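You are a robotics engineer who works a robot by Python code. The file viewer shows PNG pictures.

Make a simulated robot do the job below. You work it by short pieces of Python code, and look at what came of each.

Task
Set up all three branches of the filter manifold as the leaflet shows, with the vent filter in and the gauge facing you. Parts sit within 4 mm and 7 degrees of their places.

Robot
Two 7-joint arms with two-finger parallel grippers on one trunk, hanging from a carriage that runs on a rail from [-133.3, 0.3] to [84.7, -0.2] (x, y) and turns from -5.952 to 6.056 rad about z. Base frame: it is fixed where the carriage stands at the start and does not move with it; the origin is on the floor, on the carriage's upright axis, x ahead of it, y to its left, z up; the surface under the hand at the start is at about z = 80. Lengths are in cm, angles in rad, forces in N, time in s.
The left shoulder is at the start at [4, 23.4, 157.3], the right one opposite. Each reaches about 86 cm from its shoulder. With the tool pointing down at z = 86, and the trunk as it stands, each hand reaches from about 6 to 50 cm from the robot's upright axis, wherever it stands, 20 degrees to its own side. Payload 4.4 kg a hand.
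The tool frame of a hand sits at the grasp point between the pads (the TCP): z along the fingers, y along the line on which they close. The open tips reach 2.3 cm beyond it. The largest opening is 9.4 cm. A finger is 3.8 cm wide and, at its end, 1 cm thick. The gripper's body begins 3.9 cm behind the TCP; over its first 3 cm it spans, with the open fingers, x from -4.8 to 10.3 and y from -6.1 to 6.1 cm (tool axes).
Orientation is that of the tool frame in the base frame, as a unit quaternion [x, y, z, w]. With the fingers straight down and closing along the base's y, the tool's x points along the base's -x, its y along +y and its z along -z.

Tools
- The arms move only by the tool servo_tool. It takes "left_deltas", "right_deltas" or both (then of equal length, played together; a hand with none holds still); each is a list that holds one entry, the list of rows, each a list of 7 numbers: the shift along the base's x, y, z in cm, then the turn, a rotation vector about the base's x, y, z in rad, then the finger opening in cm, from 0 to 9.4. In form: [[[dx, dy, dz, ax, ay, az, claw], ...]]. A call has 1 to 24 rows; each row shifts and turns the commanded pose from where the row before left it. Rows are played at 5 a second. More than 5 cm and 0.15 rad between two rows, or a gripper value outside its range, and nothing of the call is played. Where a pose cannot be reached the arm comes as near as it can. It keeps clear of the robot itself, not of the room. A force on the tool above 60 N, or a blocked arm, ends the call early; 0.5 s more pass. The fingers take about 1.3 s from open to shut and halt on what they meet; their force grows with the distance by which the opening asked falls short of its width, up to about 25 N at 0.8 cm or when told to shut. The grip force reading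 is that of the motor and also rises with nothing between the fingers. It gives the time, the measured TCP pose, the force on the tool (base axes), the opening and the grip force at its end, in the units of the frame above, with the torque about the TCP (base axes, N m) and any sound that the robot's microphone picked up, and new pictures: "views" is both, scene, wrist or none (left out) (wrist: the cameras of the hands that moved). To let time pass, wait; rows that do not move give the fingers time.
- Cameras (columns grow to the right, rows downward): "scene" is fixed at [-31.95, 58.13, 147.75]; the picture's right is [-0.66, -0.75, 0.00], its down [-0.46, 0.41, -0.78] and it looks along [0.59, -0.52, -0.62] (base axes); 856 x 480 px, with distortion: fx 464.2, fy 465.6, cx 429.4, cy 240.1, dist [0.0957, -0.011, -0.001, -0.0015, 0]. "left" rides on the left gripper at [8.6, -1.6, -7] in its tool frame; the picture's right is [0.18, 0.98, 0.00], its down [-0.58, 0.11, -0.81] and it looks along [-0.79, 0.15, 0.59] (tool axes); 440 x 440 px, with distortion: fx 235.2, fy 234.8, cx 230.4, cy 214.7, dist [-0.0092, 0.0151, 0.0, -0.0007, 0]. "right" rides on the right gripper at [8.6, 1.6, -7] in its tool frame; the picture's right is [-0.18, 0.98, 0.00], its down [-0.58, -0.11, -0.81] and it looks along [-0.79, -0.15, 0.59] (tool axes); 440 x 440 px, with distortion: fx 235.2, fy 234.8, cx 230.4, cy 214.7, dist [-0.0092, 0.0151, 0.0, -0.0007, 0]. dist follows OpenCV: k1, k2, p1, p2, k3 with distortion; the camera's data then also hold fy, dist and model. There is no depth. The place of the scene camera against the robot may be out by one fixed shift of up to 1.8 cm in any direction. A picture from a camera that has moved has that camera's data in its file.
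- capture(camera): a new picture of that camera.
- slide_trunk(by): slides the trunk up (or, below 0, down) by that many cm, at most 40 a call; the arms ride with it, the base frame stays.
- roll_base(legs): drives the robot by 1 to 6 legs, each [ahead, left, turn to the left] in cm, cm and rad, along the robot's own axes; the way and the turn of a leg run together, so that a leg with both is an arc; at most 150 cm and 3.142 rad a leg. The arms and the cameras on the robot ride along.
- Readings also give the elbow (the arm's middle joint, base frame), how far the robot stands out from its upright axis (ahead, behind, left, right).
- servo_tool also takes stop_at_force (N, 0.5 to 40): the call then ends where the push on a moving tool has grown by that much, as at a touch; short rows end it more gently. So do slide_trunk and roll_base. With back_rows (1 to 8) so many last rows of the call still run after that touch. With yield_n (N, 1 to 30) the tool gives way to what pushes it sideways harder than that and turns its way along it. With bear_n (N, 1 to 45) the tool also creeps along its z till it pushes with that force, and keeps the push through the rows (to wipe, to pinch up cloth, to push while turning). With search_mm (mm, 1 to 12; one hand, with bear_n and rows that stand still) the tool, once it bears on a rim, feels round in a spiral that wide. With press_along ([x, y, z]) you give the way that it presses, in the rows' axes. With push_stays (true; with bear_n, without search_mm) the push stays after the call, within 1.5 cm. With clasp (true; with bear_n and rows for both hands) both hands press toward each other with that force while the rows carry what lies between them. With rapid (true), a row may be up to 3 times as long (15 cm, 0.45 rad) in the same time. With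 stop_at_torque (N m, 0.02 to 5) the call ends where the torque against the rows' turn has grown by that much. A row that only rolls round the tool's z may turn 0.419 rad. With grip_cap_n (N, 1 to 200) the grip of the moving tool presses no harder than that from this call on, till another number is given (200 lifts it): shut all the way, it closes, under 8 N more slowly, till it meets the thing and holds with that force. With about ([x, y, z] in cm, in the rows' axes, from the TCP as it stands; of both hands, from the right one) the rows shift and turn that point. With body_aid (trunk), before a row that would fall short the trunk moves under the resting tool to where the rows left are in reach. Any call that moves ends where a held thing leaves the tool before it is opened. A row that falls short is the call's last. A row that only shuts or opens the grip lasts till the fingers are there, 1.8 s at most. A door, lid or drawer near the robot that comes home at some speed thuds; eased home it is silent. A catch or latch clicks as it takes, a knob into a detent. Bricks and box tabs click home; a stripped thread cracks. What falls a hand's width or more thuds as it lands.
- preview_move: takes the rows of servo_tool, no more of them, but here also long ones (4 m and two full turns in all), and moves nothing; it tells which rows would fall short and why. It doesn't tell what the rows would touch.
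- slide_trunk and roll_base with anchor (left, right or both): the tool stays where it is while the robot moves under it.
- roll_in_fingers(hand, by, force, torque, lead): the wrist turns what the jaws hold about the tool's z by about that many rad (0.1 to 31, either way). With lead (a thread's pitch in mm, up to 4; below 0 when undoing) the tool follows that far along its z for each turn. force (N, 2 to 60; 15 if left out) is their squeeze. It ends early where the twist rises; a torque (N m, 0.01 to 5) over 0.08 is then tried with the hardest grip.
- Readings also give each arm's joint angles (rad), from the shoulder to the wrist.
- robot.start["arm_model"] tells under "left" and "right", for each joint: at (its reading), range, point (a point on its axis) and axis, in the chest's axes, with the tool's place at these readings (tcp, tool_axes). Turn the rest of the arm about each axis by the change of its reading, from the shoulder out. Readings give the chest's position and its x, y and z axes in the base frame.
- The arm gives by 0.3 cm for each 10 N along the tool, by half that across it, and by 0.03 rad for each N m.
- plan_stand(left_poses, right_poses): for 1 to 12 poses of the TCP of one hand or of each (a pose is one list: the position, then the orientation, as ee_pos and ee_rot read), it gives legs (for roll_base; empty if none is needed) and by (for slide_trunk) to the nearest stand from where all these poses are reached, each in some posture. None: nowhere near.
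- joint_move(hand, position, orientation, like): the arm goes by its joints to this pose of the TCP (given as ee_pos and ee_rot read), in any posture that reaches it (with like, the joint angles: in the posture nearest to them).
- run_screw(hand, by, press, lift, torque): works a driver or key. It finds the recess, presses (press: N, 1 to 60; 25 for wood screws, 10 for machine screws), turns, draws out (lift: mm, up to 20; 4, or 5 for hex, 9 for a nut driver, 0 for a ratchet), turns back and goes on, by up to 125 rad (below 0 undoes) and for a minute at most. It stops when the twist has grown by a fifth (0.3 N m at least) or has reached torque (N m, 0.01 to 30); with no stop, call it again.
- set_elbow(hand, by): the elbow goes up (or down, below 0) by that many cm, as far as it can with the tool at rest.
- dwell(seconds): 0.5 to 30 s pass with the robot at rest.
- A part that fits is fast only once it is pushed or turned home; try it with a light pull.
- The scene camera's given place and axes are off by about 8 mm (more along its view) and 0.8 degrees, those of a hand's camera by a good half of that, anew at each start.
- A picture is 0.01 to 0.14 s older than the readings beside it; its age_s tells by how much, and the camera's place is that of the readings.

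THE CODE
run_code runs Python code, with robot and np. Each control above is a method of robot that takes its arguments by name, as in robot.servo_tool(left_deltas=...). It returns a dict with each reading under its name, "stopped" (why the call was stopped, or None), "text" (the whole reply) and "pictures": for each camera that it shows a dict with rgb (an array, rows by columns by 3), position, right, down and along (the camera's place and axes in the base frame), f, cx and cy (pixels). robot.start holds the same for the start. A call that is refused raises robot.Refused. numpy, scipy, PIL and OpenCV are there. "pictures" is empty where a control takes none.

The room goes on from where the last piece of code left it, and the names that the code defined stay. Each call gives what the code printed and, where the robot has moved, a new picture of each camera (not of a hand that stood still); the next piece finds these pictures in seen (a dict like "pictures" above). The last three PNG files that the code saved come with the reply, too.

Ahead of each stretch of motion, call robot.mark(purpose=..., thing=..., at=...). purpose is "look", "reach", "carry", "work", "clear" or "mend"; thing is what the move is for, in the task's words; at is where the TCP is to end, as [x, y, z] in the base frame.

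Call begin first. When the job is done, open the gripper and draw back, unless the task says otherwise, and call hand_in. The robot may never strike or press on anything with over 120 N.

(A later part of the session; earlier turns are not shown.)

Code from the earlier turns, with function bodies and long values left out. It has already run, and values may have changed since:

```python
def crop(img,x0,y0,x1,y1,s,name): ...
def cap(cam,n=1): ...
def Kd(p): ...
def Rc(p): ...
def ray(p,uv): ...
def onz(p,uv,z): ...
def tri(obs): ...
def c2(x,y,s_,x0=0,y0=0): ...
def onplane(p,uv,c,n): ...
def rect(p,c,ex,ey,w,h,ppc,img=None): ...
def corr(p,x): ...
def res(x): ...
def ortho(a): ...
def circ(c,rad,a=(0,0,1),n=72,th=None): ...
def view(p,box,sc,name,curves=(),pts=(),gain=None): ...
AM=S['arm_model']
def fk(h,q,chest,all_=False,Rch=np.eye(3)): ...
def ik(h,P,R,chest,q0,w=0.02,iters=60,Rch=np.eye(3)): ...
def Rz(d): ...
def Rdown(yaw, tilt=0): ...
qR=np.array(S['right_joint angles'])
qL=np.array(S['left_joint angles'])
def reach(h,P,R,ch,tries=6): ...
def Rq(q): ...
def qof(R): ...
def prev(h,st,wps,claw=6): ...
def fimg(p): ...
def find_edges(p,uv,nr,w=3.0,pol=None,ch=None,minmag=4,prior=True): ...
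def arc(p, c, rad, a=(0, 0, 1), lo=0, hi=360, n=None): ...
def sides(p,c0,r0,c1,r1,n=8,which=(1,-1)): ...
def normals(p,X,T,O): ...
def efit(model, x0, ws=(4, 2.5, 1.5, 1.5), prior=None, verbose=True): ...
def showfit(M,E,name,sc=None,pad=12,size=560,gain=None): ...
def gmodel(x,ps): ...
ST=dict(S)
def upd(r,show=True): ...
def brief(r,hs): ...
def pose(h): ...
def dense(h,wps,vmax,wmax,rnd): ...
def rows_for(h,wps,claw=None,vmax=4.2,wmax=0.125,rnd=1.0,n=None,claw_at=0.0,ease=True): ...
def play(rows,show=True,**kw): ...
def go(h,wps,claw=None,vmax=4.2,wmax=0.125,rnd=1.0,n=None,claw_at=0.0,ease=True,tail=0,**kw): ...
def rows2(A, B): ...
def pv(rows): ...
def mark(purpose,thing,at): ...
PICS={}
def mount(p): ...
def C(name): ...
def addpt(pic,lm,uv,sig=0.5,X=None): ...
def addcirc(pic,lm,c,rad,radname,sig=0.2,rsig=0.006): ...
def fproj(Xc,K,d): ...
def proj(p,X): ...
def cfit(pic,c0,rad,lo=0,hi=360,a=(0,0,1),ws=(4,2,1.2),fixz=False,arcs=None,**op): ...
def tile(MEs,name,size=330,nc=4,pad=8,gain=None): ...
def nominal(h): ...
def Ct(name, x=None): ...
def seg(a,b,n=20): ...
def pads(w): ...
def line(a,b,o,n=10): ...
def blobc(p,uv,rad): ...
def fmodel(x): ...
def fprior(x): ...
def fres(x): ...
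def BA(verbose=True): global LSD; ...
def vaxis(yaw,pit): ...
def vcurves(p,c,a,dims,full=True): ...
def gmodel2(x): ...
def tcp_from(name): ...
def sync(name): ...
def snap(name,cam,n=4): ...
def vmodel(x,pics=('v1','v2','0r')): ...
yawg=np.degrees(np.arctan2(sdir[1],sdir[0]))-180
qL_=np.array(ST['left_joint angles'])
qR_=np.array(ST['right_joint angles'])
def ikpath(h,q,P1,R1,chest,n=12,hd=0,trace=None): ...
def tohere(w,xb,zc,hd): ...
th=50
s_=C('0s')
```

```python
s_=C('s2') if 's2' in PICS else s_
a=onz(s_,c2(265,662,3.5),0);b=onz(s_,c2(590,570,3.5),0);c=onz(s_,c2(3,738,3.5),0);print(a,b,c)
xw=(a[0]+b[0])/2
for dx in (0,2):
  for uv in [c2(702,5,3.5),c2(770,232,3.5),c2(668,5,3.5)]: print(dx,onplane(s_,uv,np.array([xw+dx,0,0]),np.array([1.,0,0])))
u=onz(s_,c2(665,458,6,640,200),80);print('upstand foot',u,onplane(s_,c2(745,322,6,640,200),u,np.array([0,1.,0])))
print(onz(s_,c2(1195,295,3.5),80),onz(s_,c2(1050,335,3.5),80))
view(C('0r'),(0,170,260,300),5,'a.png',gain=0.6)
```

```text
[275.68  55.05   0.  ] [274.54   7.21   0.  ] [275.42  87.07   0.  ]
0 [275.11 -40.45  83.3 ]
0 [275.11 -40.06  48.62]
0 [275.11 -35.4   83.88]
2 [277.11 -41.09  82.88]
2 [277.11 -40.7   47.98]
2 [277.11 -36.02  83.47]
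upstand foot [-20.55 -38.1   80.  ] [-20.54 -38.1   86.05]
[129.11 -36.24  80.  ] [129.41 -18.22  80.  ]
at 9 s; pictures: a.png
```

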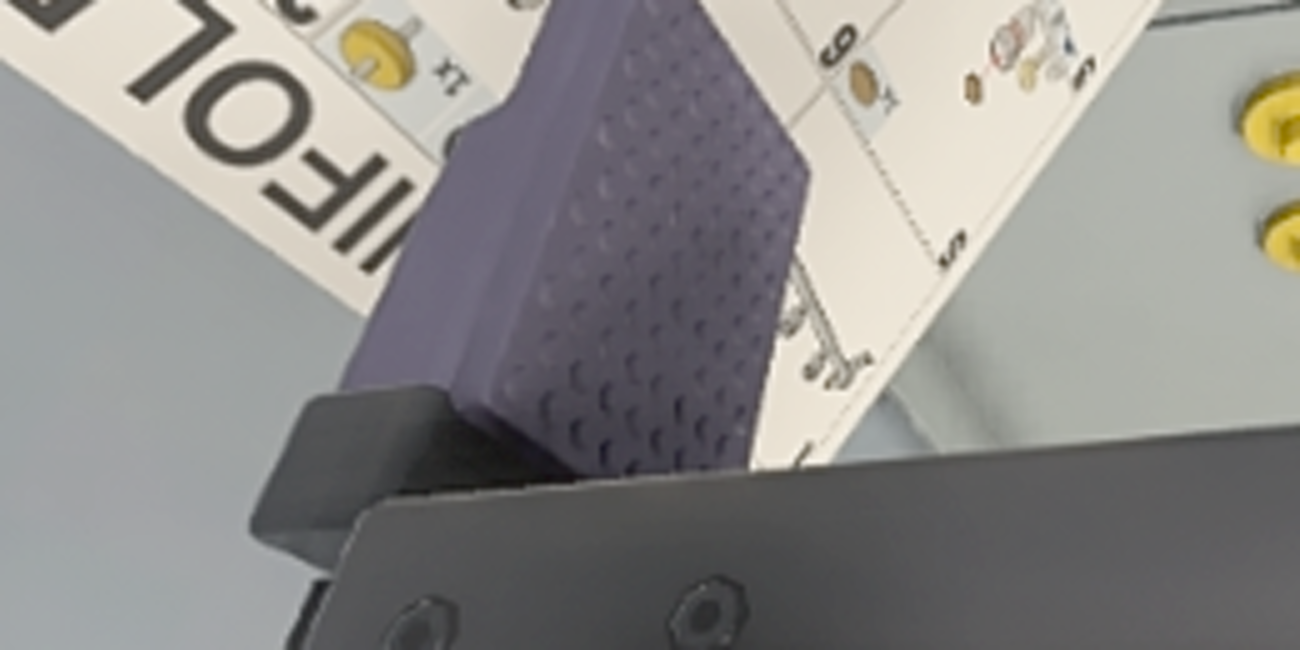

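```python
ch=np.array([24.45,-0.04,148.35])
for h,q0,a,b in [('right',qR,'v1','v2'),('left',qL,'g1','g2')]:
    q=q0
    for nm in (a,b):
        P,R=fk(h,PICS[nm]['q'],ch);q,e,er,el=ikpath(h,q,P,R,ch,40)
        print(h,nm,'model',np.round(q,3).tolist(),'real',PICS[nm]['q']);q=np.array(PICS[nm]['q'])
print(robot.preview_move(right_deltas=[[[0,0,3,0,0,0,5.2]]]))
```

```text
right v1 model [0.416, 0.127, -0.377, 1.115, 0.473, -1.466, 1.566] real [0.412, 0.117, -0.358, 1.115, 0.457, -1.471, 1.555]
right v2 model [0.546, -0.006, -0.371, 0.531, 0.449, -1.078, 1.423] real [0.545, -0.009, -0.358, 0.531, 0.438, -1.08, 1.419]
left g1 model [0.345, 0.432, -0.598, 1.431, 0.545, -1.51, 0.934] real [0.342, 0.428, -0.59, 1.431, 0.539, -1.513, 0.929]
left g2 model [0.369, 0.328, -0.619, 1.084, 0.491, -1.258, 0.861] real [0.367, 0.325, -0.611, 1.084, 0.485, -1.26, 0.857]
{'stopped': None, 'text': 'every row is in reach', 'every row is in reach': '', 'pictures': {}}
at 9 s; pictures: scene
```

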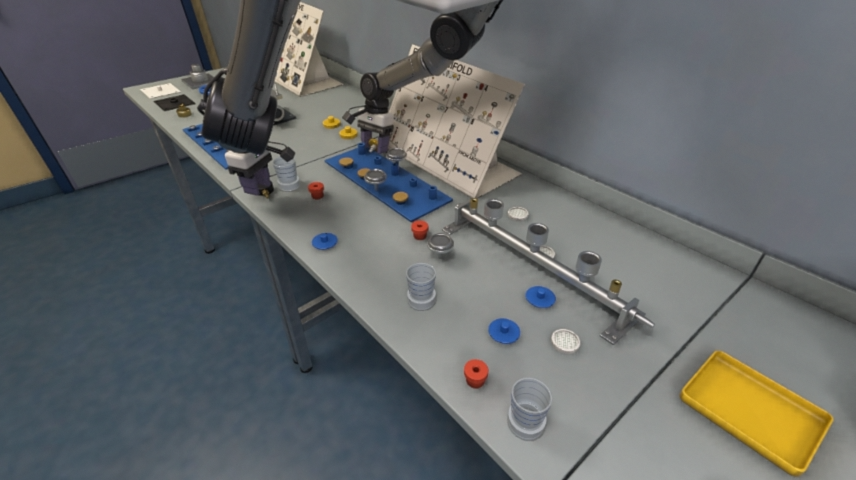

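```python
def leafd(X):
    X=np.atleast_2d(X);a=np.array([-17.26,80.5]);b=np.array([-32.6,106.0]);d=b-a
    t=np.clip(((X[:,1:]-a)@d)/(d@d),0,1);dyz=np.linalg.norm(X[:,1:]-a-t[:,None]*d,axis=1)
    behind=((X[:,1:]-a)@np.array([d[1],-d[0]])<0)&(X[:,2]<106);dyz=np.where(behind,0,dyz)
    dx=np.maximum(0,np.maximum(37.0-X[:,0],X[:,0]-79.5));return np.hypot(dx,dyz)
HB=np.array([[x,y,z] for x in(-3,3) for y in(-6,0,6) for z in(-3.9,-9.5)]+[[x,y,z] for x in(8,11) for y in(-3.5,3.5) for z in(-5,-9.5)]+[[x,y,2.3] for x in(-1.9,1.9) for y in(-4,4)])
def clear(h,q,ch,hd):
    P,R,pts,axs=fk(h,q,ch,True,Rz(hd));sh,el,wr=pts[1],pts[3],pts[5]
    X=np.vstack([np.linspace(sh,el,5),np.linspace(el,wr,6)[1:],P+HB@R.T]);rad=np.r_[7,6,6,6,7.5,5,5,5,5,6,np.zeros(len(HB))]
    return (X[:,1]-rad+40.3).min(),(leafd(X)-rad).min()
def margin(h,q):
    lo,hi=np.array(AM[h]['range']).T;m=np.minimum(q-lo,hi-q);return m.min(),int(m.argmin())+1
def simw(h,q,ch,hd,wps,n=4):
    tr=[]
    for P,R in wps: q,e,er,el=ikpath(h,q,P,R,ch,n,hd,tr)
    cl=np.array([clear(h,t[0],ch,hd) for t in tr])
    return dict(q=q,err=max(t[1] for t in tr),wall=cl[:,0].min(),leaf=cl[:,1].min(),marg=min(margin(h,t[0]) for t in tr),el=el,wall_end=cl[-1,0])
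def fmt(o): return 'q %s err %.1f wall %.1f (%.1f) leaf %.1f marg %.2f j%d el %s'%(np.round(o['q'],2),o['err'],o['wall'],o['wall_end'],o['leaf'],*o['marg'],np.round(o['el']))
def arcw(p0,y0,t0,p1,y1,t1,k=5): return [(np.array(p0)*(1-f)+f*np.array(p1),Rdown(y0*(1-f)+f*y1,t0*(1-f)+f*t1)) for f in np.linspace(0,1,k+1)[1:]]
ch0=np.array([24.45,0,148.35])
qv=simw('right',qR_,ch0,0,[([76,-10,99],Rdown(-75,12))])['q'];print(qv)
for hd,xb,zc in [(0,-15,148),(0,-20,148),(0,-23,148),(0,-10,157),(0,-5,160),(20,-20,148),(20,-25,148),(35,-25,148),(35,-30,148),(-30,24,148),(-30,45,148),(-60,24,148),(-60,45,148),(-90,45,148)]:
    ch=np.array([xb,0,zc+.35]);p0,_=fk('right',qv,ch,Rch=Rz(hd))
    if hd<0:
        q0=simw('right',qv,ch0,0,[([40,-10,99],Rdown(-40,0))],8)['q'];p0,_=fk('right',q0,ch,Rch=Rz(hd));ys=[(-40+hd,90),(-40+hd,-120)]
    else: q0=qv;ys=[(-75+hd,90),(-75+hd,-120)]
    for y0,y1 in ys:
        Re=Rdown(y1,-58);pe=np.array([28.8,-9.3,90])-Re@[-.44,0,.95]
        print(hd,xb,zc,y1,fmt(simw('right',q0,ch,hd,arcw(p0,y0,6,pe+[0,0,6],y1,-58)+[(pe,Re)],3)))
```

```text
[ 0.41  0.05 -0.38  1.29  0.4  -1.64  1.68]
0 -15 148 90 q [ 1.08  0.3  -2.55  1.06  0.81  0.7   0.31] err 0.0 wall -11.0 (-0.1) leaf 2.9 marg 0.02 j3 el [ 20. -33. 129.]
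0 -15 148 -120 q [ 0.73 -0.38 -0.07  0.05 -0.73 -1.78  2.75] err 3.6 wall 9.1 (9.9) leaf 11.9 marg 0.02 j4 el [ 14.  -9. 125.]
0 -20 148 90 q [ 0.6   0.36 -1.19  0.81  2.19 -0.89 -1.95] err 0.0 wall -9.4 (-1.1) leaf 2.9 marg 0.38 j6 el [  5. -34. 119.]
0 -20 148 -120 q [ 0.58 -0.37 -0.09  0.45 -0.79 -1.97  2.57] err 7.6 wall 9.2 (9.9) leaf 12.6 marg 0.02 j6 el [  6. -10. 121.]
0 -23 148 90 q [ 0.66  0.25 -1.14  0.57  2.2  -0.99 -2.03] err 0.0 wall -8.2 (2.8) leaf 2.9 marg 0.38 j6 el [  5. -30. 120.]
0 -23 148 -120 q [ 0.81 -0.37 -0.01  0.05 -0.73 -1.82  2.7 ] err 9.2 wall 9.3 (9.9) leaf 13.0 marg 0.02 j4 el [  8. -10. 127.]
0 -10 157 90 q [ 0.76  0.23 -2.37  0.67  0.59  0.8   0.39] err 0.0 wall -9.2 (3.0) leaf 2.9 marg 0.20 j3 el [ 18. -30. 129.]
0 -10 157 -120 q [ 0.39 -0.35 -0.15  0.45 -0.76 -1.85  2.7 ] err 7.8 wall 9.1 (9.9) leaf 13.0 marg 0.06 j2 el [ 10. -10. 126.]
0 -5 160 90 q [ 0.59  0.27 -2.08  0.63  0.29  0.75  0.41] err 0.0 wall -9.1 (2.1) leaf 2.9 marg 0.39 j6 el [ 18. -31. 129.]
0 -5 160 -120 q [ 0.46 -0.36 -0.14  0.15 -0.74 -1.66  2.86] err 6.6 wall 9.0 (9.9) leaf 13.0 marg 0.04 j2 el [ 17. -10. 130.]
20 -20 148 90 q [ 0.93  0.71 -2.23  1.16  0.71  0.65  0.28] err 0.0 wall -9.4 (-1.3) leaf 2.9 marg 0.31 j3 el [ 21. -34. 129.]
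20 -20 148 -120 q [ 0.77 -0.12  0.46  0.05 -1.03 -1.73  2.74] err 0.7 wall 12.6 (12.6) leaf 10.2 marg 0.02 j4 el [ 17.  -8. 123.]
20 -25 148 90 q [ 1.01  0.58 -2.46  0.95  0.86  0.83  0.35] err 0.0 wall -7.9 (3.4) leaf 2.9 marg 0.08 j3 el [ 18. -29. 129.]
20 -25 148 -120 q [ 0.63 -0.12  0.13  0.45 -0.72 -1.92  2.56] err 4.5 wall 12.6 (12.6) leaf 12.1 marg 0.02 j6 el [  8.  -9. 120.]
35 -25 148 90 q [ 0.49  0.98 -1.58  1.14  0.32  0.65  0.49] err 0.0 wall -6.7 (-1.7) leaf 2.9 marg 0.36 j6 el [ 18. -35. 128.]
35 -25 148 -120 q [ 0.61  0.    0.66  0.44 -1.07 -1.79  2.52] err 0.0 wall 16.4 (16.4) leaf 9.9 marg 0.02 j6 el [ 12.  -5. 119.]
35 -30 148 90 q [ 0.73  0.88 -1.96  0.92  0.56  0.82  0.47] err 0.0 wall -5.1 (3.1) leaf 2.9 marg 0.36 j6 el [ 16. -30. 128.]
35 -30 148 -120 q [ 0.79  0.15  0.44  0.05 -0.8  -1.72  2.65] err 2.8 wall 16.4 (16.4) leaf 11.7 marg 0.02 j4 el [ 14.  -6. 124.]
-30 24 148 90 q [ 0.77  0.48 -2.38  1.69  0.25  0.16  0.07] err 0.0 wall -17.5 (-13.9) leaf 2.9 marg 0.17 j3 el [ 27. -47. 122.]
-30 24 148 -120 q [-0.47 -0.26 -0.65  1.3  -1.22 -1.88  2.41] err 0.0 wall 5.0 (11.0) leaf 8.8 marg 0.02 j6 el [ 10.  -5. 115.]
-30 45 148 90 q [ 0.23  0.84 -2.08  1.73 -0.61  0.14  0.38] err 0.0 wall -17.5 (-14.5) leaf 2.9 marg 0.26 j4 el [ 28. -47. 122.]
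-30 45 148 -120 q [-0.76  0.08 -0.8   1.48 -1.05 -1.87  2.71] err 0.0 wall 4.6 (11.0) leaf 6.8 marg 0.03 j6 el [ 15. -11. 120.]
-60 24 148 90 q [ 0.91  0.15 -2.46  1.5  -0.6   0.47  0.91] err 0.0 wall -12.5 (-8.5) leaf 2.9 marg 0.02 j3 el [ 16. -41. 124.]
-60 24 148 -120 q [-0.33 -0.14 -1.08  1.21 -1.16 -1.87  2.27] err 0.0 wall 17.1 (18.1) leaf 9.9 marg 0.02 j6 el [  7.  -2. 113.]
-60 45 148 90 q [ 0.7   0.68 -2.35  1.72 -1.17  0.5   0.97] err 0.0 wall -12.2 (-8.8) leaf 2.9 marg 0.03 j3 el [ 17. -42. 124.]
-60 45 148 -120 q [-0.59  0.3  -1.05  1.58 -1.13 -1.81  2.4 ] err 0.0 wall 17.1 (18.1) leaf 5.5 marg 0.10 j6 el [ 10.  -3. 117.]
-90 45 148 90 q [ 0.91  0.36 -2.43  1.57  2.   -0.89 -2.24] err 0.0 wall -0.4 (2.0) leaf 2.9 marg 0.02 j3 el [ 10. -31. 125.]
-90 45 148 -120 q [-0.39  0.43 -1.23  1.65 -1.19 -1.58  2.11] err 0.0 wall 19.2 (27.3) leaf 6.7 marg 0.31 j4 el [  9.   8. 115.]
at 9 s; pictures: none, as the robot has not moved
```

```python
def pathv(p0,y0,t0,p1,y1,t1,mode,k=6):
    o=[]
    for f in np.linspace(0,1,k+1)[1:]:
        fy,ft={'even':(f,f),'yawfirst':(min(1,f*1.5),max(0,f*2-1)),'tiltfirst':(max(0,f*1.5-.5),min(1,f*2))}[mode]
        o.append((np.array(p0)*(1-f)+f*np.array(p1),Rdown(y0+(y1-y0)*fy,t0+(t1-t0)*ft)))
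    return o
Re=Rdown(90,-58);pe=np.array([28.8,-9.3,90])-Re@[-.44,0,.95]
for zc in [148,138,130,124]:
  for xb in [-20,-26,-31]:
    lift=100+148-zc
    qv=simw('right',qR_,ch0,0,[([76,-10,min(lift,120)],Rdown(-75,12))],6)['q']
    ch=np.array([xb,0,zc+.35]);p0,_=fk('right',qv,ch)
    for mode in ['even','yawfirst']:
        print(zc,xb,mode,np.round(p0),fmt(simw('right',qv,ch,0,pathv(p0,-75,12,pe+[0,0,6],90,-58,mode)+[(pe,Re)],3)))
```

```text
148 -20 even [ 32. -10. 100.] q [ 0.59  0.36 -1.17  0.81  2.18 -0.89 -1.95] err 0.0 wall -9.5 (-1.0) leaf 2.9 marg 0.34 j6 el [  5. -34. 119.]
148 -20 yawfirst [ 32. -10. 100.] q [ 0.45  0.25 -0.69  0.81  1.7  -1.08 -1.86] err 0.0 wall -3.7 (1.9) leaf 2.9 marg 0.30 j6 el [  2. -31. 116.]
148 -26 even [ 26. -10. 100.] q [ 0.79  0.01 -0.96  0.05  2.11 -1.2  -2.26] err 1.9 wall -6.5 (9.9) leaf 3.4 marg 0.02 j4 el [  6. -21. 123.]
148 -26 yawfirst [ 26. -10. 100.] q [ 0.85 -0.04 -0.56  0.05  1.74 -1.21 -2.36] err 8.3 wall -0.2 (9.9) leaf 3.4 marg 0.02 j4 el [  8. -20. 126.]
148 -31 even [ 21. -10. 100.] q [ 0.69  0.16 -0.88  0.45  1.94 -1.12 -1.99] err 5.9 wall -3.6 (6.0) leaf 5.2 marg 0.25 j4 el [ -2. -27. 121.]
148 -31 yawfirst [ 21. -10. 100.] q [ 0.8   0.01 -0.63  0.07  1.75 -1.21 -2.19] err 5.3 wall 3.0 (9.9) leaf 5.2 marg 0.04 j4 el [  2. -22. 124.]
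138 -20 even [ 32. -10. 100.] q [ 0.61  0.56 -1.14  1.29  1.97 -0.82 -1.54] err 0.0 wall -12.6 (-8.1) leaf 2.9 marg 0.07 j6 el [  4. -41. 112.]
138 -20 yawfirst [ 32. -10. 100.] q [ 0.4   0.41 -0.68  1.29  1.6  -1.09 -1.47] err 0.0 wall -6.9 (-3.9) leaf 2.9 marg 0.05 j6 el [ -0. -37. 107.]
138 -26 even [ 26. -10. 100.] q [ 0.67  0.41 -1.01  1.    1.94 -0.99 -1.63] err 0.0 wall -9.6 (-3.2) leaf 2.9 marg 0.08 j6 el [  1. -36. 112.]
138 -26 yawfirst [ 26. -10. 100.] q [ 0.54  0.3  -0.63  1.    1.6  -1.18 -1.59] err 0.0 wall -3.9 (0.1) leaf 2.9 marg 0.06 j6 el [ -1. -33. 108.]
138 -31 even [ 21. -10. 100.] q [ 0.77  0.25 -0.92  0.64  1.92 -1.13 -1.78] err 0.0 wall -6.9 (2.6) leaf 2.9 marg 0.08 j6 el [  0. -30. 113.]
138 -31 yawfirst [ 21. -10. 100.] q [ 0.71  0.18 -0.58  0.64  1.6  -1.24 -1.76] err 0.0 wall -1.2 (4.5) leaf 2.9 marg 0.07 j6 el [ -1. -28. 112.]
130 -20 even [ 32. -10. 100.] q [ 0.78  0.7  -1.3   1.53  2.01 -0.73 -1.34] err 0.0 wall -15.4 (-12.4) leaf 2.9 marg 0.06 j6 el [  6. -45. 109.]
130 -20 yawfirst [ 32. -10. 100.] q [ 0.5   0.57 -0.83  1.53  1.68 -1.01 -1.24] err 0.0 wall -10.9 (-9.0) leaf 2.9 marg 0.05 j6 el [  2. -42. 103.]
130 -26 even [ 26. -10. 100.] q [ 0.79  0.57 -1.17  1.29  2.01 -0.89 -1.42] err 0.0 wall -12.8 (-8.3) leaf 2.9 marg 0.07 j6 el [  2. -41. 108.]
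130 -26 yawfirst [ 26. -10. 100.] q [ 0.61  0.46 -0.79  1.29  1.7  -1.11 -1.35] err 0.0 wall -7.8 (-5.2) leaf 2.9 marg 0.06 j6 el [ -0. -38. 103.]
130 -31 even [ 21. -10. 100.] q [ 0.84  0.43 -1.08  1.02  2.   -1.03 -1.51] err 0.0 wall -10.5 (-3.9) leaf 2.9 marg 0.07 j6 el [  0. -37. 108.]
130 -31 yawfirst [ 21. -10. 100.] q [ 0.72  0.35 -0.76  1.02  1.71 -1.19 -1.46] err 0.0 wall -5.1 (-1.4) leaf 2.9 marg 0.07 j6 el [ -2. -34. 105.]
124 -20 even [ 32. -10.  96.] q [ 0.82  0.75 -1.23  1.67  1.92 -0.77 -1.16] err 0.0 wall -16.1 (-14.0) leaf 2.9 marg 0.04 j6 el [  6. -47. 105.]
124 -20 yawfirst [ 32. -10.  96.] q [ 0.55  0.62 -0.81  1.67  1.66 -1.04 -1.08] err 0.0 wall -11.9 (-10.7) leaf 2.9 marg 0.03 j6 el [  3. -43.  99.]
124 -26 even [ 26. -10.  96.] q [ 0.83  0.62 -1.12  1.44  1.94 -0.92 -1.25] err 0.0 wall -13.6 (-10.2) leaf 2.9 marg 0.05 j6 el [  3. -43. 104.]
124 -26 yawfirst [ 26. -10.  96.] q [ 0.64  0.51 -0.77  1.44  1.68 -1.14 -1.18] err 0.0 wall -8.6 (-6.9) leaf 2.9 marg 0.03 j6 el [  0. -40.  99.]
124 -31 even [ 21. -10.  96.] q [ 0.87  0.5  -1.05  1.2   1.94 -1.04 -1.34] err 0.0 wall -11.3 (-6.3) leaf 2.9 marg 0.06 j6 el [  0. -39. 104.]
124 -31 yawfirst [ 21. -10.  96.] q [ 0.74  0.41 -0.75  1.2   1.7  -1.21 -1.29] err 0.0 wall -6.0 (-3.6) leaf 2.9 marg 0.04 j6 el [ -1. -36. 100.]
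at 9 s; pictures: none, as the robot has not moved
```

```python
s_=C('0s')
view(s_,(440,185,520,245),15,'a.png')
view(s_,(570,240,665,350),10,'b.png')
for hd,xb,zc in [(-90,45,148),(-90,55,148),(-90,35,148),(-60,35,148),(-60,45,148),(-45,35,148),(-45,45,152)]:
    ch=np.array([xb,0,zc+.35]);q0=simw('right',qR_,ch0,0,[([76,-10,99],Rdown(-75,12)),([42,-14,101],Rdown(-70,0))],8);print(fmt(q0)) if xb==55 else 0;q0=q0['q'];p0,_=fk('right',q0,ch,Rch=Rz(hd))
    for y1 in [-150,-170]:
        Re=Rdown(y1,-58);pe=np.array([28.8,-9.3,90])-Re@[-.44,0,.95]
        print(hd,xb,zc,y1,np.round(p0),fmt(simw('right',q0,ch,hd,arcw(p0,-70+hd,0,pe+[0,0,6],y1,-58)+[(pe,Re)],3)))
```

```text
-90 45 148 -150 [ 31. -18. 101.] q [-0.39  0.26 -1.08  1.59 -1.02 -1.85  2.26] err 0.0 wall 16.8 (26.6) leaf 7.4 marg 0.04 j6 el [ 15.   9. 114.]
-90 45 148 -170 [ 31. -18. 101.] q [-0.48  0.08 -0.78  1.56 -1.05 -1.87  2.3 ] err 0.0 wall 16.7 (25.6) leaf 7.1 marg 0.02 j6 el [ 21.  11. 114.]
q [-0.4   0.35 -0.6   2.28  0.04 -1.75  1.91] err 0.0 wall -1.8 (-1.8) leaf 0.2 marg 0.21 j6 el [ 17. -35. 114.]
-90 55 148 -150 [ 41. -18. 101.] q [-0.48  0.46 -0.94  1.71 -0.98 -1.72  2.28] err 0.0 wall 16.8 (26.6) leaf 5.7 marg 0.18 j6 el [ 17.  10. 117.]
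-90 55 148 -170 [ 41. -18. 101.] q [-0.47  0.35 -0.8   1.7  -0.85 -1.86  2.36] err 0.0 wall 16.7 (25.6) leaf 5.7 marg 0.02 j6 el [ 21.  10. 115.]
-90 35 148 -150 [ 21. -18. 101.] q [-0.37  0.01 -1.09  1.38 -1.12 -1.88  2.25] err 0.0 wall 16.8 (26.6) leaf 9.6 marg 0.02 j6 el [ 14.   8. 113.]
-90 35 148 -170 [ 21. -18. 101.] q [-0.45 -0.17 -0.79  1.33 -1.19 -1.88  2.35] err 0.0 wall 16.7 (25.6) leaf 7.1 marg 0.02 j6 el [ 20.  10. 114.]
-60 35 148 -150 [ 32. -22. 101.] q [-0.56 -0.14 -0.68  1.43 -1.17 -1.88  2.43] err 0.0 wall 13.0 (18.1) leaf 4.4 marg 0.02 j6 el [ 14.   3. 116.]
-60 35 148 -170 [ 32. -22. 101.] q [-0.57 -0.3  -0.43  1.43 -1.16 -1.88  2.51] err 0.0 wall 12.9 (18.1) leaf 4.5 marg 0.02 j6 el [ 19.   5. 117.]
-60 45 148 -150 [ 42. -22. 101.] q [-0.65  0.1  -0.72  1.59 -1.03 -1.87  2.5 ] err 0.0 wall 13.0 (18.1) leaf 2.2 marg 0.02 j6 el [ 15.   2. 117.]
-60 45 148 -170 [ 42. -22. 101.] q [-0.68 -0.07 -0.46  1.61 -0.99 -1.88  2.53] err 0.0 wall 12.9 (18.1) leaf 2.2 marg 0.02 j6 el [ 19.   5. 118.]
-45 35 148 -150 [ 38. -22. 101.] q [-0.62 -0.22 -0.52  1.46 -1.14 -1.88  2.53] err 0.0 wall 13.7 (13.9) leaf 2.6 marg 0.02 j6 el [ 15.   1. 117.]
-45 35 148 -170 [ 38. -22. 101.] q [-0.61 -0.37 -0.28  1.49 -1.09 -1.88  2.6 ] err 0.0 wall 13.6 (13.9) leaf 2.5 marg 0.02 j6 el [ 19.   3. 118.]
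-45 45 152 -150 [ 48. -22. 105.] q [-0.64  0.02 -0.64  1.41 -0.86 -1.85  2.75] err 0.0 wall 13.7 (13.9) leaf 4.5 marg 0.03 j6 el [ 18.  -4. 121.]
-45 45 152 -170 [ 48. -22. 105.] q [-0.65 -0.09 -0.4   1.46 -0.77 -1.85  2.79] err 0.0 wall 13.6 (13.9) leaf 4.4 marg 0.02 j6 el [ 20.  -2. 121.]
at 9 s; pictures: a.png, b.png
```

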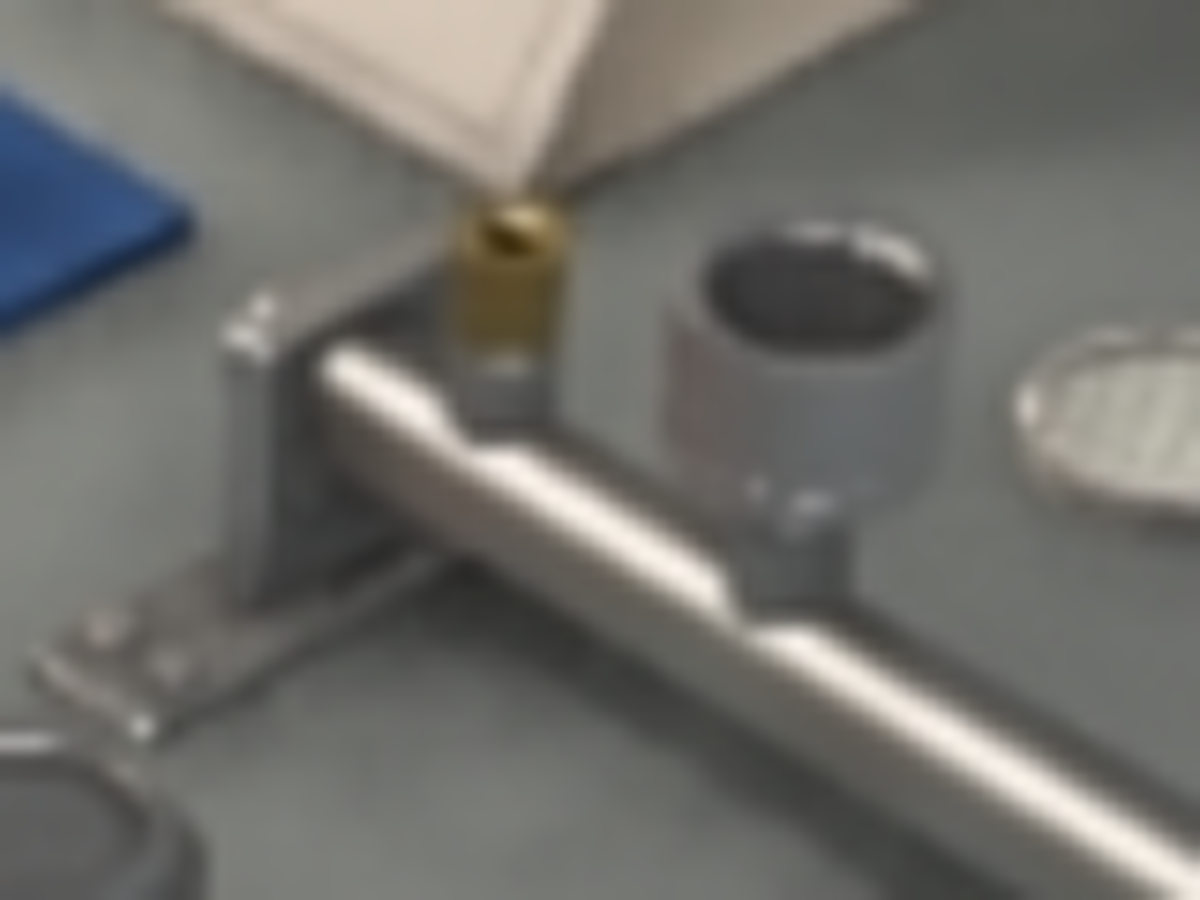

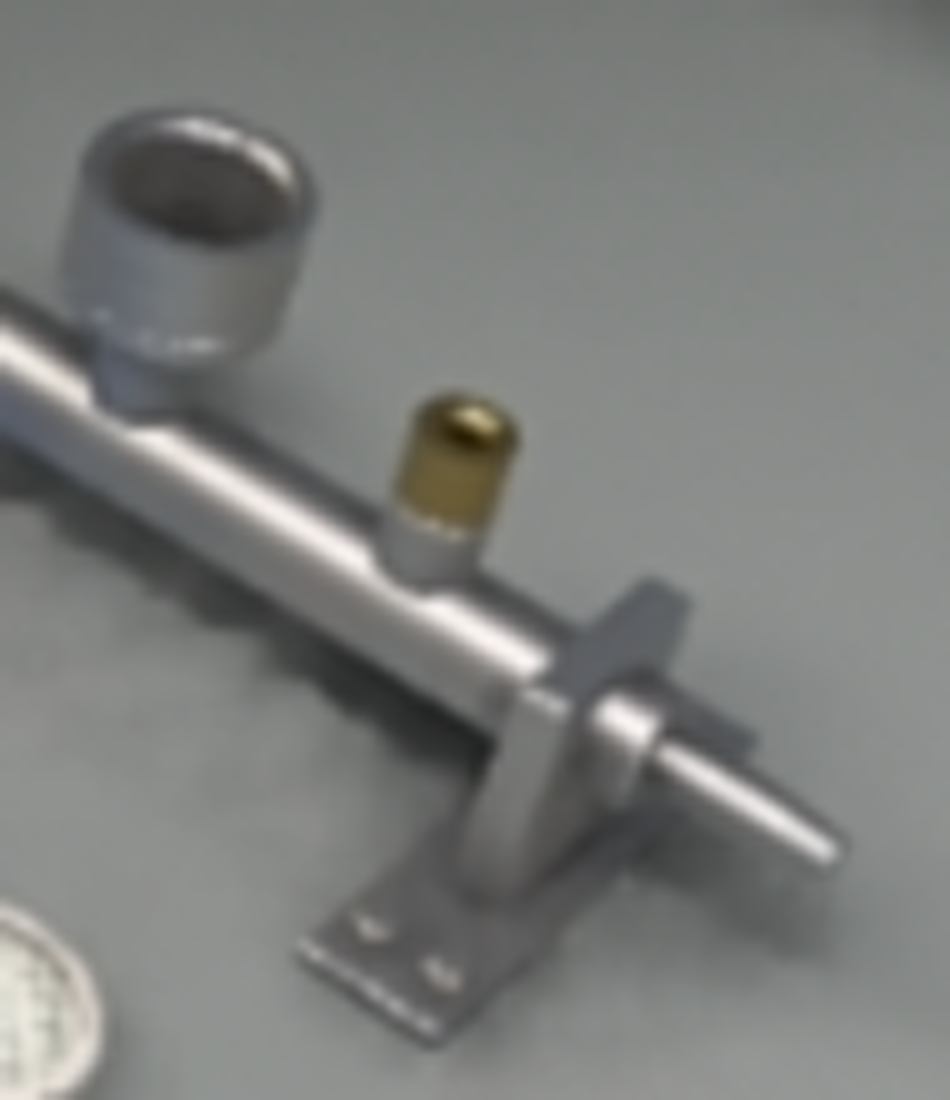

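```python
th=48
for xc,zc in [(55,148),(55,153),(62,153)]:
    ch=np.array([xc,0,zc+.35]);w=[(np.array([48,30,100.]),Rdown(40,10))]
    ql=simw('left',qL_,ch0,0,w,8)['q'];p0,_=fk('left',ql,ch,Rch=Rz(-90))
    w1=arcw(p0,-50,10,[82,21,95],yawg,th,3)+[(np.array([78.6,21.3,83.1]),Rdown(yawg,th))]
    o=simw('left',ql,ch,-90,w1);print('pick',xc,zc,np.round(p0),fmt(o))
    print('    ',prev('left',ST,w+tohere(w1,xc,zc+.35,-90),3.6)[:200])
    if (xc,zc)!=(55,153): continue
    w2=[(np.array([78,10,99.]),Rdown(0,30))];qg=simw('left',o['q'],ch,-90,w2)['q']
    for hd,xb in [(-90,-40),(-90,-50),(-90,-60),(-90,-68),(-60,-45),(-60,-55)]:
        ch2=np.array([xb,0,zc+.35]);p0,_=fk('left',qg,ch2,Rch=Rz(hd))
        for mode in ['even','yawfirst']:
            w3=pathv(p0,hd+90,30,[-7.6,-10,97],90,th-90,mode,4)+[(np.array([-7.6,-10,92.5]),Rdown(90,th-90))]
            o2=simw('left',qg,ch2,hd,w3);print('  ins',hd,xb,mode,fmt(o2))
            print('      ',prev('left',ST,w+tohere(w1+w2,xc,zc+.35,-90)+tohere(w3,xb,zc+.35,hd),3.6)[:200])
```

```text
pick 55 148 [ 85. -24. 100.] q [-0.85  0.62 -0.68  1.28  1.97 -0.55  0.26] err 0.0 wall 11.8 (29.3) leaf 4.5 marg 0.02 j1 el [ 99.  18. 126.]
     every row is in reach
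pick 55 153 [ 85. -24. 105.] q [-0.79  0.39 -0.4   0.99  1.75 -0.78  0.17] err 0.0 wall 11.8 (29.3) leaf 6.3 marg 0.02 j1 el [ 92.  19. 127.]
     every row is in reach
  ins -90 -40 even q [-0.42  0.09  0.15  1.64  0.04 -1.96  2.98] err 1.8 wall 13.5 (13.5) leaf 39.4 marg 0.02 j6 el [-13.   8. 118.]
       left hand would fall short: row 10 (row 10: the arm would meet the robot's body; short by 0.4 cm and 0.035 rad; another posture of the arm reaches the last pose; with body_aid the robot looks for a pl
  ins -90 -40 yawfirst q [-0.42  0.09  0.16  1.64  0.04 -1.96  2.98] err 1.8 wall 13.5 (13.5) leaf 39.4 marg 0.02 j1 el [-13.   8. 118.]
       left hand would fall short: row 9, 10, 11 (row 9: joint 5 at its end (1 is at the shoulder); short by 2.1 cm and 0.279 rad; another posture of the arm reaches the last pose; with body_aid the robot lo
  ins -90 -50 even q [-0.42  0.34  0.15  1.53  0.28 -1.89  2.97] err 0.5 wall 13.5 (13.5) leaf 39.4 marg 0.02 j6 el [-14.   7. 120.]
       every row is in reach
  ins -90 -50 yawfirst q [-0.41  0.34  0.15  1.53  0.28 -1.89  2.97] err 2.3 wall 13.5 (13.5) leaf 39.4 marg 0.02 j1 el [-14.   7. 120.]
       every row is in reach
  ins -90 -60 even q [-0.38  0.59  0.07  1.32  0.53 -1.75  2.94] err 0.0 wall 13.5 (13.5) leaf 39.4 marg 0.02 j7 el [-16.   5. 123.]
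       every row is in reach
  ins -90 -60 yawfirst q [-0.38  0.56  0.11  1.32  0.49 -1.76  2.92] err 2.7 wall 13.5 (13.5) leaf 39.4 marg 0.02 j1 el [-16.   5. 123.]
       every row is in reach
  ins -90 -68 even q [-0.28  0.79 -0.14  1.07  0.77 -1.57  2.88] err 0.0 wall 13.5 (13.5) leaf 39.4 marg 0.02 j1 el [-18.   0. 127.]
       every row is in reach
  ins -90 -68 yawfirst q [ 0.82  0.99 -2.5   1.07  2.15 -0.77  2.97] err 2.4 wall 13.3 (13.5) leaf 38.8 marg 0.02 j1 el [-14. -18. 136.]
       every row is in reach
  ins -60 -45 even q [-0.01 -0.19  0.22  1.34 -0.66 -1.86  2.44] err 0.0 wall 13.5 (13.5) leaf 39.4 marg 0.02 j6 el [-27.   3. 116.]
       every row is in reach
  ins -60 -45 yawfirst q [-0.01 -0.19  0.23  1.34 -0.66 -1.86  2.43] err 0.0 wall 13.5 (13.5) leaf 39.4 marg 0.02 j6 el [-27.   3. 116.]
       every row is in reach
  ins -60 -55 even q [ 0.13  0.01  0.2   1.16 -0.49 -1.85  2.42] err 0.0 wall 13.5 (13.5) leaf 39.4 marg 0.02 j6 el [-28.   2. 117.]
       every row is in reach
  ins -60 -55 yawfirst q [ 0.23  0.46 -0.61  1.15  0.42 -1.87  2.96] err 0.4 wall 13.5 (13.5) leaf 39.4 marg 0.02 j6 el [-15.   7. 120.]
       every row is in reach
pick 62 153 [ 92. -24. 105.] q [-0.81  0.29 -0.4   1.06  1.58 -0.71  0.29] err 0.0 wall 11.8 (29.3) leaf 10.9 marg 0.03 j1 el [ 95.  20. 126.]
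     every row is in reach
at 9 s; pictures: scene
```

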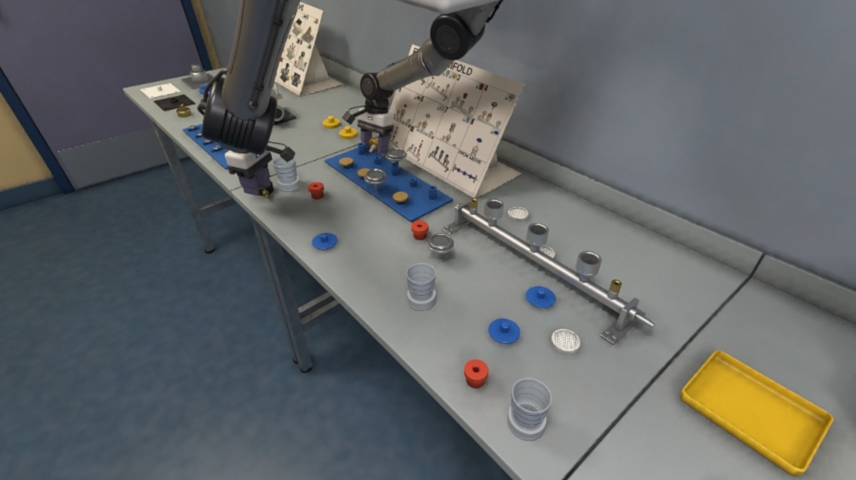

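```python
s_=C('0s')
for n,uv in [('fR1',c2(298,950,10,570,240)),('fR2',c2(437,1040,10,570,240)),('fRb',c2(757,738,10,570,240)),('fL1',c2(33,668,15,440,185)),('fL2',c2(145,735,15,440,185))]: print(n,onz(s_,uv,80.4))
for y in [-9.5,-8.8,-8.0]:
    print(y,[np.round(onplane(s_,uv,np.array([0,y,0]),np.array([0,1.,0])),2).tolist() for uv in [c2(515,232,15,440,185),c2(822,290,15,440,185),c2(593,194,4,390,180),c2(197,183,10,570,240),c2(466,428,10,570,240)]])
def simbase(qs,a,b,n=8):
    o=[]
    for f in np.linspace(0,1,n+1):
        x,z,hd=np.array(a)*(1-f)+f*np.array(b);o.append([clear(h,qs[h],np.array([x,0,z]),hd) for h in qs])
    return np.round(np.min(o,0),1).tolist()
wr=[(np.array([76.3,-13.5,90.]),Rdown(-75.4,12)),(np.array([70,-7,98.]),Rdown(-75,6)),(np.array([50,-1,100.]),Rdown(-75,0))]
o=simw('right',qR_,ch0,0,wr,6);print(fmt(o));qr1=o['q']
wl=[(np.array([72,25,96.]),Rdown(29,0)),(np.array([44,38,98.]),Rdown(40,15))]
o=simw('left',qL_,ch0,0,wl,6);print(fmt(o));ql1=o['q']
for hd in [-55,-65]:
  for xc in [46,52,58]:
    ch=np.array([xc,0,148.35]);print(hd,xc,simbase({'right':qr1,'left':ql1},[24.5,148.35,0],[xc,148.35,hd]))
    p0,_=fk('right',qr1,ch,Rch=Rz(hd))
    for y1 in [-150,-140]:
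        Re=Rdown(y1,-58);pe=np.array([28.8,-9.0,90])-Re@[-.44,0,.95]
        print('   vent',y1,np.round(p0),fmt(simw('right',qr1,ch,hd,arcw(p0,-75+hd,0,pe+[0,0,5],y1,-58)+[(pe,Re)],3)))
    p0,_=fk('left',ql1,ch,Rch=Rz(hd))
    print('   gauge',np.round(p0),fmt(simw('left',ql1,ch,hd,arcw(p0,40+hd,15,[82,21,93],yawg,48,3)+[(np.array([78.6,21.3,83.1]),Rdown(yawg,48))],3)))
```

```text
fR1 [-9.61 -1.61 80.4 ]
fR2 [-12.33  -1.66  80.4 ]
fRb [-12.34 -12.55  80.4 ]
fL1 [33.03 -1.76 80.4 ]
fL2 [30.56 -1.89 80.4 ]
-9.5 [[30.32, -9.5, 86.57], [24.06, -9.5, 88.62], [11.86, -9.5, 88.65], [-0.46, -9.5, 88.4], [-6.64, -9.5, 86.35]]
-8.8 [[29.68, -8.8, 87.2], [23.49, -8.8, 89.23], [11.41, -8.8, 89.26], [-0.78, -8.8, 89.01], [-6.9, -8.8, 86.98]]
-8.0 [[28.96, -8.0, 87.92], [22.83, -8.0, 89.92], [10.9, -8.0, 89.95], [-1.15, -8.0, 89.71], [-7.2, -8.0, 87.7]]
q [-0.12  0.04 -0.75  1.95 -0.06 -1.83  2.04] err 0.0 wall 8.4 (9.9) leaf 1.8 marg 0.18 j6 el [ 26. -23. 111.]
q [-0.52  0.87 -0.14  2.01  0.9  -1.39  1.08] err 0.0 wall 56.6 (56.7) leaf 36.0 marg 0.44 j6 el [ 19.  52. 126.]
-55 46 [[9.5, 1.8], [38.9, 25.4]]
   vent -150 [ 60. -22. 100.] q [-0.69  0.1  -0.7   1.6  -0.98 -1.89  2.57] err 0.0 wall 13.6 (16.6) leaf 2.3 marg 0.02 j6 el [ 15.   0. 118.]
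   vent -140 [ 60. -22. 100.] q [-0.66  0.17 -0.82  1.59 -1.01 -1.89  2.55] err 0.0 wall 13.7 (16.6) leaf 2.3 marg 0.02 j6 el [ 14.  -2. 118.]
   gauge [88.  6. 98.] q [-0.51  0.69 -0.31  1.3   1.25 -1.36  0.47] err 0.0 wall 40.4 (43.5) leaf 26.2 marg 0.45 j1 el [ 80.  33. 121.]
-55 52 [[9.5, 1.8], [38.9, 27.6]]
   vent -150 [ 66. -22. 100.] q [-0.73  0.25 -0.74  1.65 -0.87 -1.88  2.67] err 0.0 wall 13.6 (16.6) leaf 2.3 marg 0.02 j6 el [ 16.  -2. 119.]
   vent -140 [ 66. -22. 100.] q [-0.69  0.31 -0.87  1.63 -0.91 -1.88  2.66] err 0.0 wall 13.7 (16.6) leaf 2.3 marg 0.02 j6 el [ 15.  -4. 119.]
   gauge [94.  6. 98.] q [-0.59  0.65 -0.34  1.41  1.18 -1.29  0.56] err 0.0 wall 40.4 (43.5) leaf 28.2 marg 0.37 j1 el [ 83.  35. 121.]
-55 58 [[9.5, 1.8], [38.9, 30.6]]
   vent -150 [ 72. -22. 100.] q [-0.74  0.41 -0.82  1.66 -0.72 -1.88  2.82] err 0.0 wall 13.6 (16.6) leaf 2.3 marg 0.02 j6 el [ 18.  -6. 121.]
   vent -140 [ 72. -22. 100.] q [-0.71  0.45 -0.93  1.64 -0.8  -1.86  2.79] err 0.0 wall 13.7 (16.6) leaf 2.3 marg 0.04 j6 el [ 17.  -7. 121.]
   gauge [100.   6.  98.] q [-0.65  0.59 -0.38  1.48  1.1  -1.23  0.63] err 0.0 wall 40.4 (43.5) leaf 30.5 marg 0.31 j1 el [ 86.  36. 121.]
-65 46 [[9.5, 0.0], [30.9, 19.5]]
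   vent -150 [ 56. -24. 100.] q [-0.62  0.16 -0.79  1.6  -1.   -1.89  2.48] err 0.0 wall 11.4 (19.8) leaf 0.5 marg 0.02 j6 el [ 15.   3. 117.]
   vent -140 [ 56. -24. 100.] q [-0.57  0.25 -0.94  1.6  -1.01 -1.89  2.46] err 0.0 wall 11.4 (19.8) leaf 0.5 marg 0.02 j6 el [ 13.   0. 116.]
   gauge [89. -2. 98.] q [-0.68  0.66 -0.21  1.3   1.34 -1.24  0.43] err 0.0 wall 33.1 (39.6) leaf 20.8 marg 0.21 j1 el [ 82.  31. 123.]
-65 52 [[9.5, 0.0], [30.9, 22.3]]
   vent -150 [ 62. -24. 100.] q [-0.64  0.32 -0.83  1.66 -0.89 -1.88  2.57] err 0.0 wall 11.4 (19.8) leaf 0.5 marg 0.02 j6 el [ 15.   1. 118.]
   vent -140 [ 62. -24. 100.] q [-0.59  0.4  -0.98  1.65 -0.91 -1.89  2.57] err 0.0 wall 11.4 (19.8) leaf 0.5 marg 0.02 j6 el [ 14.  -2. 118.]
   gauge [95. -2. 98.] q [-0.74  0.6  -0.26  1.39  1.27 -1.16  0.52] err 0.0 wall 33.1 (39.6) leaf 23.4 marg 0.17 j1 el [ 86.  32. 123.]
-65 58 [[9.5, 0.0], [30.9, 25.9]]
   vent -150 [ 68. -24. 100.] q [-0.65  0.48 -0.89  1.69 -0.76 -1.87  2.7 ] err 0.0 wall 11.4 (19.8) leaf 0.5 marg 0.03 j6 el [ 17.  -2. 120.]
   vent -140 [ 68. -24. 100.] q [-0.63  0.52 -0.99  1.68 -0.84 -1.84  2.67] err 0.0 wall 11.4 (19.8) leaf 0.5 marg 0.06 j6 el [ 16.  -4. 120.]
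   gauge [101.  -2.  98.] q [-0.78  0.54 -0.32  1.46  1.18 -1.1   0.61] err 0.0 wall 33.1 (39.6) leaf 26.1 marg 0.14 j1 el [ 89.  33. 123.]
at 9 s; pictures: none, as the robot has not moved
```

```python
for dz in [0,6]:
  ch1=ch0+[0,0,dz]
  wr=[(np.array([75.9,-13,90.]),Rdown(-75.4,12)),(np.array([68,-7,98.]),Rdown(-75,6)),(np.array([43,-3,99.]),Rdown(-75,0))]
  if dz: wr=[(np.array([75,-11.5,94.]),Rdown(-75.4,12)),(np.array([66,-7,99.]),Rdown(-75,6)),(np.array([43,-3,100.]),Rdown(-75,0))]
  o=simw('right',qR_,ch1,0,wr,6);print(dz,fmt(o));qr1=o['q']
  wl=[(np.array([70,26,98.]),Rdown(29,0)),(np.array([32,36,98.]),Rdown(45,25))]
  o=simw('left',qL_,ch1,0,wl,6);print(fmt(o));ql1=o['q']
  for hd in [-60,-70]:
    for xc in [48,55]:
      ch=np.array([xc,0,ch1[2]]);print(hd,xc,simbase({'right':qr1,'left':ql1},[24.5,ch1[2],0],[xc,ch1[2],hd]))
      p0,_=fk('right',qr1,ch,Rch=Rz(hd));y1=-153
      Re=Rdown(y1,-58);pe=np.array([29,-8.0,89.5])-Re@[-.44,0,.95];w1=arcw(p0,-75+hd,0,pe+[0,0,4.5],y1,-58,3)+[(pe,Re)]
      print('   vent',y1,np.round(p0),fmt(simw('right',qr1,ch,hd,w1,3)))
      print('      ',prev('right',ST,[(P-[0,0,dz],R) for P,R in wr]+tohere(w1,xc,ch1[2],hd),3.6)[:200])
      p0,_=fk('left',ql1,ch,Rch=Rz(hd));w2=arcw(p0,45+hd,25,[82,21,93],yawg,48,3)+[(np.array([78.6,21.3,83.1]),Rdown(yawg,48))]
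      print('   gauge',np.round(p0),fmt(simw('left',ql1,ch,hd,w2,3)))
      print('      ',prev('left',ST,[(P-[0,0,dz],R) for P,R in wl]+tohere(w2,xc,ch1[2],hd),3.6)[:200])
```

```text
0 q [-0.29  0.12 -0.79  2.06 -0.13 -1.77  2.07] err 0.0 wall 7.1 (7.1) leaf 1.9 marg 0.23 j6 el [ 20. -26. 112.]
q [-0.88  0.87 -0.04  2.1   0.99 -1.25  1.09] err 0.0 wall 56.7 (56.7) leaf 36.3 marg 0.27 j1 el [ 12.  52. 130.]
-60 48 [[7.1, 4.5], [41.6, 28.8]]
   vent -153 [ 55. -18.  99.] q [-0.67  0.15 -0.74  1.59 -0.94 -1.89  2.59] err 0.0 wall 17.7 (18.1) leaf 5.1 marg 0.02 j6 el [ 16.   1. 118.]
       every row is in reach
   gauge [83. 11. 98.] q [-0.62  0.67 -0.28  1.34  1.28 -1.26  0.49] err 0.0 wall 41.6 (41.6) leaf 29.5 marg 0.26 j1 el [ 82.  33. 122.]
       every row is in reach
-60 55 [[7.1, 4.5], [41.6, 30.4]]
   vent -153 [ 62. -18.  99.] q [-0.69  0.34 -0.81  1.65 -0.78 -1.89  2.72] err 0.0 wall 17.7 (18.1) leaf 5.1 marg 0.02 j6 el [ 17.  -2. 119.]
       every row is in reach
   gauge [90. 11. 98.] q [-0.7   0.61 -0.33  1.44  1.19 -1.19  0.59] err 0.0 wall 41.6 (41.6) leaf 30.7 marg 0.23 j1 el [ 86.  34. 122.]
       every row is in reach
-70 48 [[7.1, 3.6], [36.6, 23.7]]
   vent -153 [ 52. -18.  99.] q [-0.59  0.22 -0.84  1.6  -0.96 -1.89  2.5 ] err 0.0 wall 16.7 (21.5) leaf 4.3 marg 0.02 j6 el [ 15.   4. 116.]
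       every row is in reach
   gauge [84.  5. 98.] q [-0.77  0.62 -0.21  1.32  1.38 -1.14  0.44] err 0.0 wall 37.6 (37.6) leaf 24.9 marg 0.11 j1 el [ 85.  30. 124.]
       every row is in reach
-70 55 [[7.1, 3.6], [36.6, 25.8]]
   vent -153 [ 59. -18.  99.] q [-0.61  0.4  -0.88  1.67 -0.83 -1.88  2.6 ] err 0.0 wall 16.7 (21.5) leaf 4.3 marg 0.04 j6 el [ 16.   2. 118.]
       every row is in reach
   gauge [91.  5. 98.] q [-0.82  0.55 -0.27  1.41  1.27 -1.06  0.54] err 0.0 wall 37.6 (37.6) leaf 26.5 marg 0.08 j1 el [ 89.  31. 124.]
       every row is in reach
6 q [-0.32  0.1  -0.74  1.91 -0.14 -1.61  2.04] err 0.0 wall 7.7 (7.7) leaf 5.0 marg 0.39 j6 el [ 19. -25. 118.]
q [-0.74  0.83 -0.2   1.9   0.96 -1.16  1.02] err 0.0 wall 56.7 (56.7) leaf 38.4 marg 0.41 j1 el [ 13.  51. 133.]
-60 48 [[7.7, 5.0], [41.6, 28.8]]
   vent -153 [ 55. -18. 100.] q [-0.55  0.11 -0.76  1.32 -0.85 -1.79  2.73] err 0.0 wall 17.7 (18.1) leaf 5.6 marg 0.11 j6 el [ 19.  -1. 121.]
       every row is in reach
   gauge [83. 11. 98.] q [-0.44  0.58 -0.39  1.    1.3  -1.21  0.32] err 0.0 wall 41.6 (41.6) leaf 29.5 marg 0.41 j1 el [ 82.  27. 124.]
       every row is in reach
-60 55 [[7.7, 5.0], [41.6, 30.4]]
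   vent -153 [ 62. -18. 100.] q [-0.64  0.22 -0.72  1.38 -0.83 -1.71  2.76] err 0.0 wall 17.7 (18.1) leaf 5.6 marg 0.20 j6 el [ 21.  -1. 123.]
       every row is in reach
   gauge [90. 11. 98.] q [-0.53  0.53 -0.42  1.13  1.23 -1.12  0.44] err 0.0 wall 41.6 (41.6) leaf 30.7 marg 0.40 j1 el [ 86.  29. 124.]
       every row is in reach
-70 48 [[7.7, 4.1], [36.6, 23.7]]
   vent -153 [ 52. -18. 100.] q [-0.5   0.16 -0.85  1.33 -0.9  -1.78  2.63] err 0.0 wall 16.7 (21.5) leaf 4.8 marg 0.13 j6 el [ 19.   2. 121.]
       every row is in reach
   gauge [84.  5. 98.] q [-0.57  0.54 -0.31  0.97  1.42 -1.11  0.26] err 0.0 wall 37.6 (37.6) leaf 24.9 marg 0.30 j1 el [ 84.  25. 125.]
       every row is in reach
-70 55 [[7.7, 4.1], [36.6, 25.8]]
   vent -153 [ 59. -18. 100.] q [-0.57  0.28 -0.79  1.4  -0.87 -1.7   2.65] err 0.0 wall 16.7 (21.5) leaf 4.8 marg 0.22 j6 el [ 21.   2. 122.]
       every row is in reach
   gauge [91.  5. 98.] q [-0.64  0.48 -0.36  1.09  1.34 -1.02  0.38] err 0.0 wall 37.6 (37.6) leaf 26.5 marg 0.26 j1 el [ 88.  26. 126.]
       every row is in reach
at 9 s; pictures: scene
```

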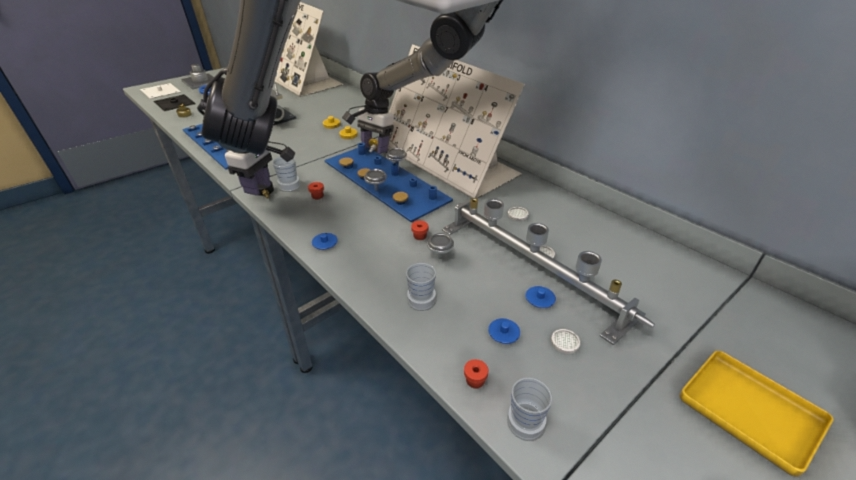

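```python
mark('reach','vent filter',[75.9,-13.6,83.25])
r_=play({'right':[[0,0,0.12,0,0,0,0.0],[0,0,0,0,0,0,0.0]]})
snap('v3','right')
if 3.8<r_['right_width']<4.6:
    mark('carry','vent filter',[30,-7.5,94])
    r_=upd(robot.slide_trunk(by=6),False);brief(r_,['right','left'])
    snap('v4','right');snap('g3','left')
```

```text
t 10.7 stopped=None
 right pos [75.88, -13.63, 83.33] F [-0.6, 0.1, -0.6] T [0.01, -0.04, -0.01] w 4.24 gf 25.0 q [0.55, -0.01, -0.36, 0.53, 0.44, -1.08, 1.42] el [50.0, -22.0, 118.0]
 right joints allow a turn about the tool's z of: [1.745, -4.538] chest [24.45, -0.05, 148.34]
t 12.0 stopped=None
 right pos [75.74, -13.61, 89.09] F [-0.1, 0.5, 0.7] T [-0.04, -0.02, 0.0] w 4.24 gf 25.3 q [0.55, -0.0, -0.39, 0.53, 0.46, -1.08, 1.43] el [50.0, -22.0, 124.0]
 left pos [72.48, 24.73, 92.73] F [0.0, -0.4, -0.6] T [-0.01, 0.0, 0.01] w 3.63 gf 0.1 q [0.37, 0.33, -0.62, 1.08, 0.5, -1.25, 0.86] el [44.0, 34.0, 122.0] chest [24.53, -0.11, 154.21]
at 12 s; pictures: scene, right, left
```

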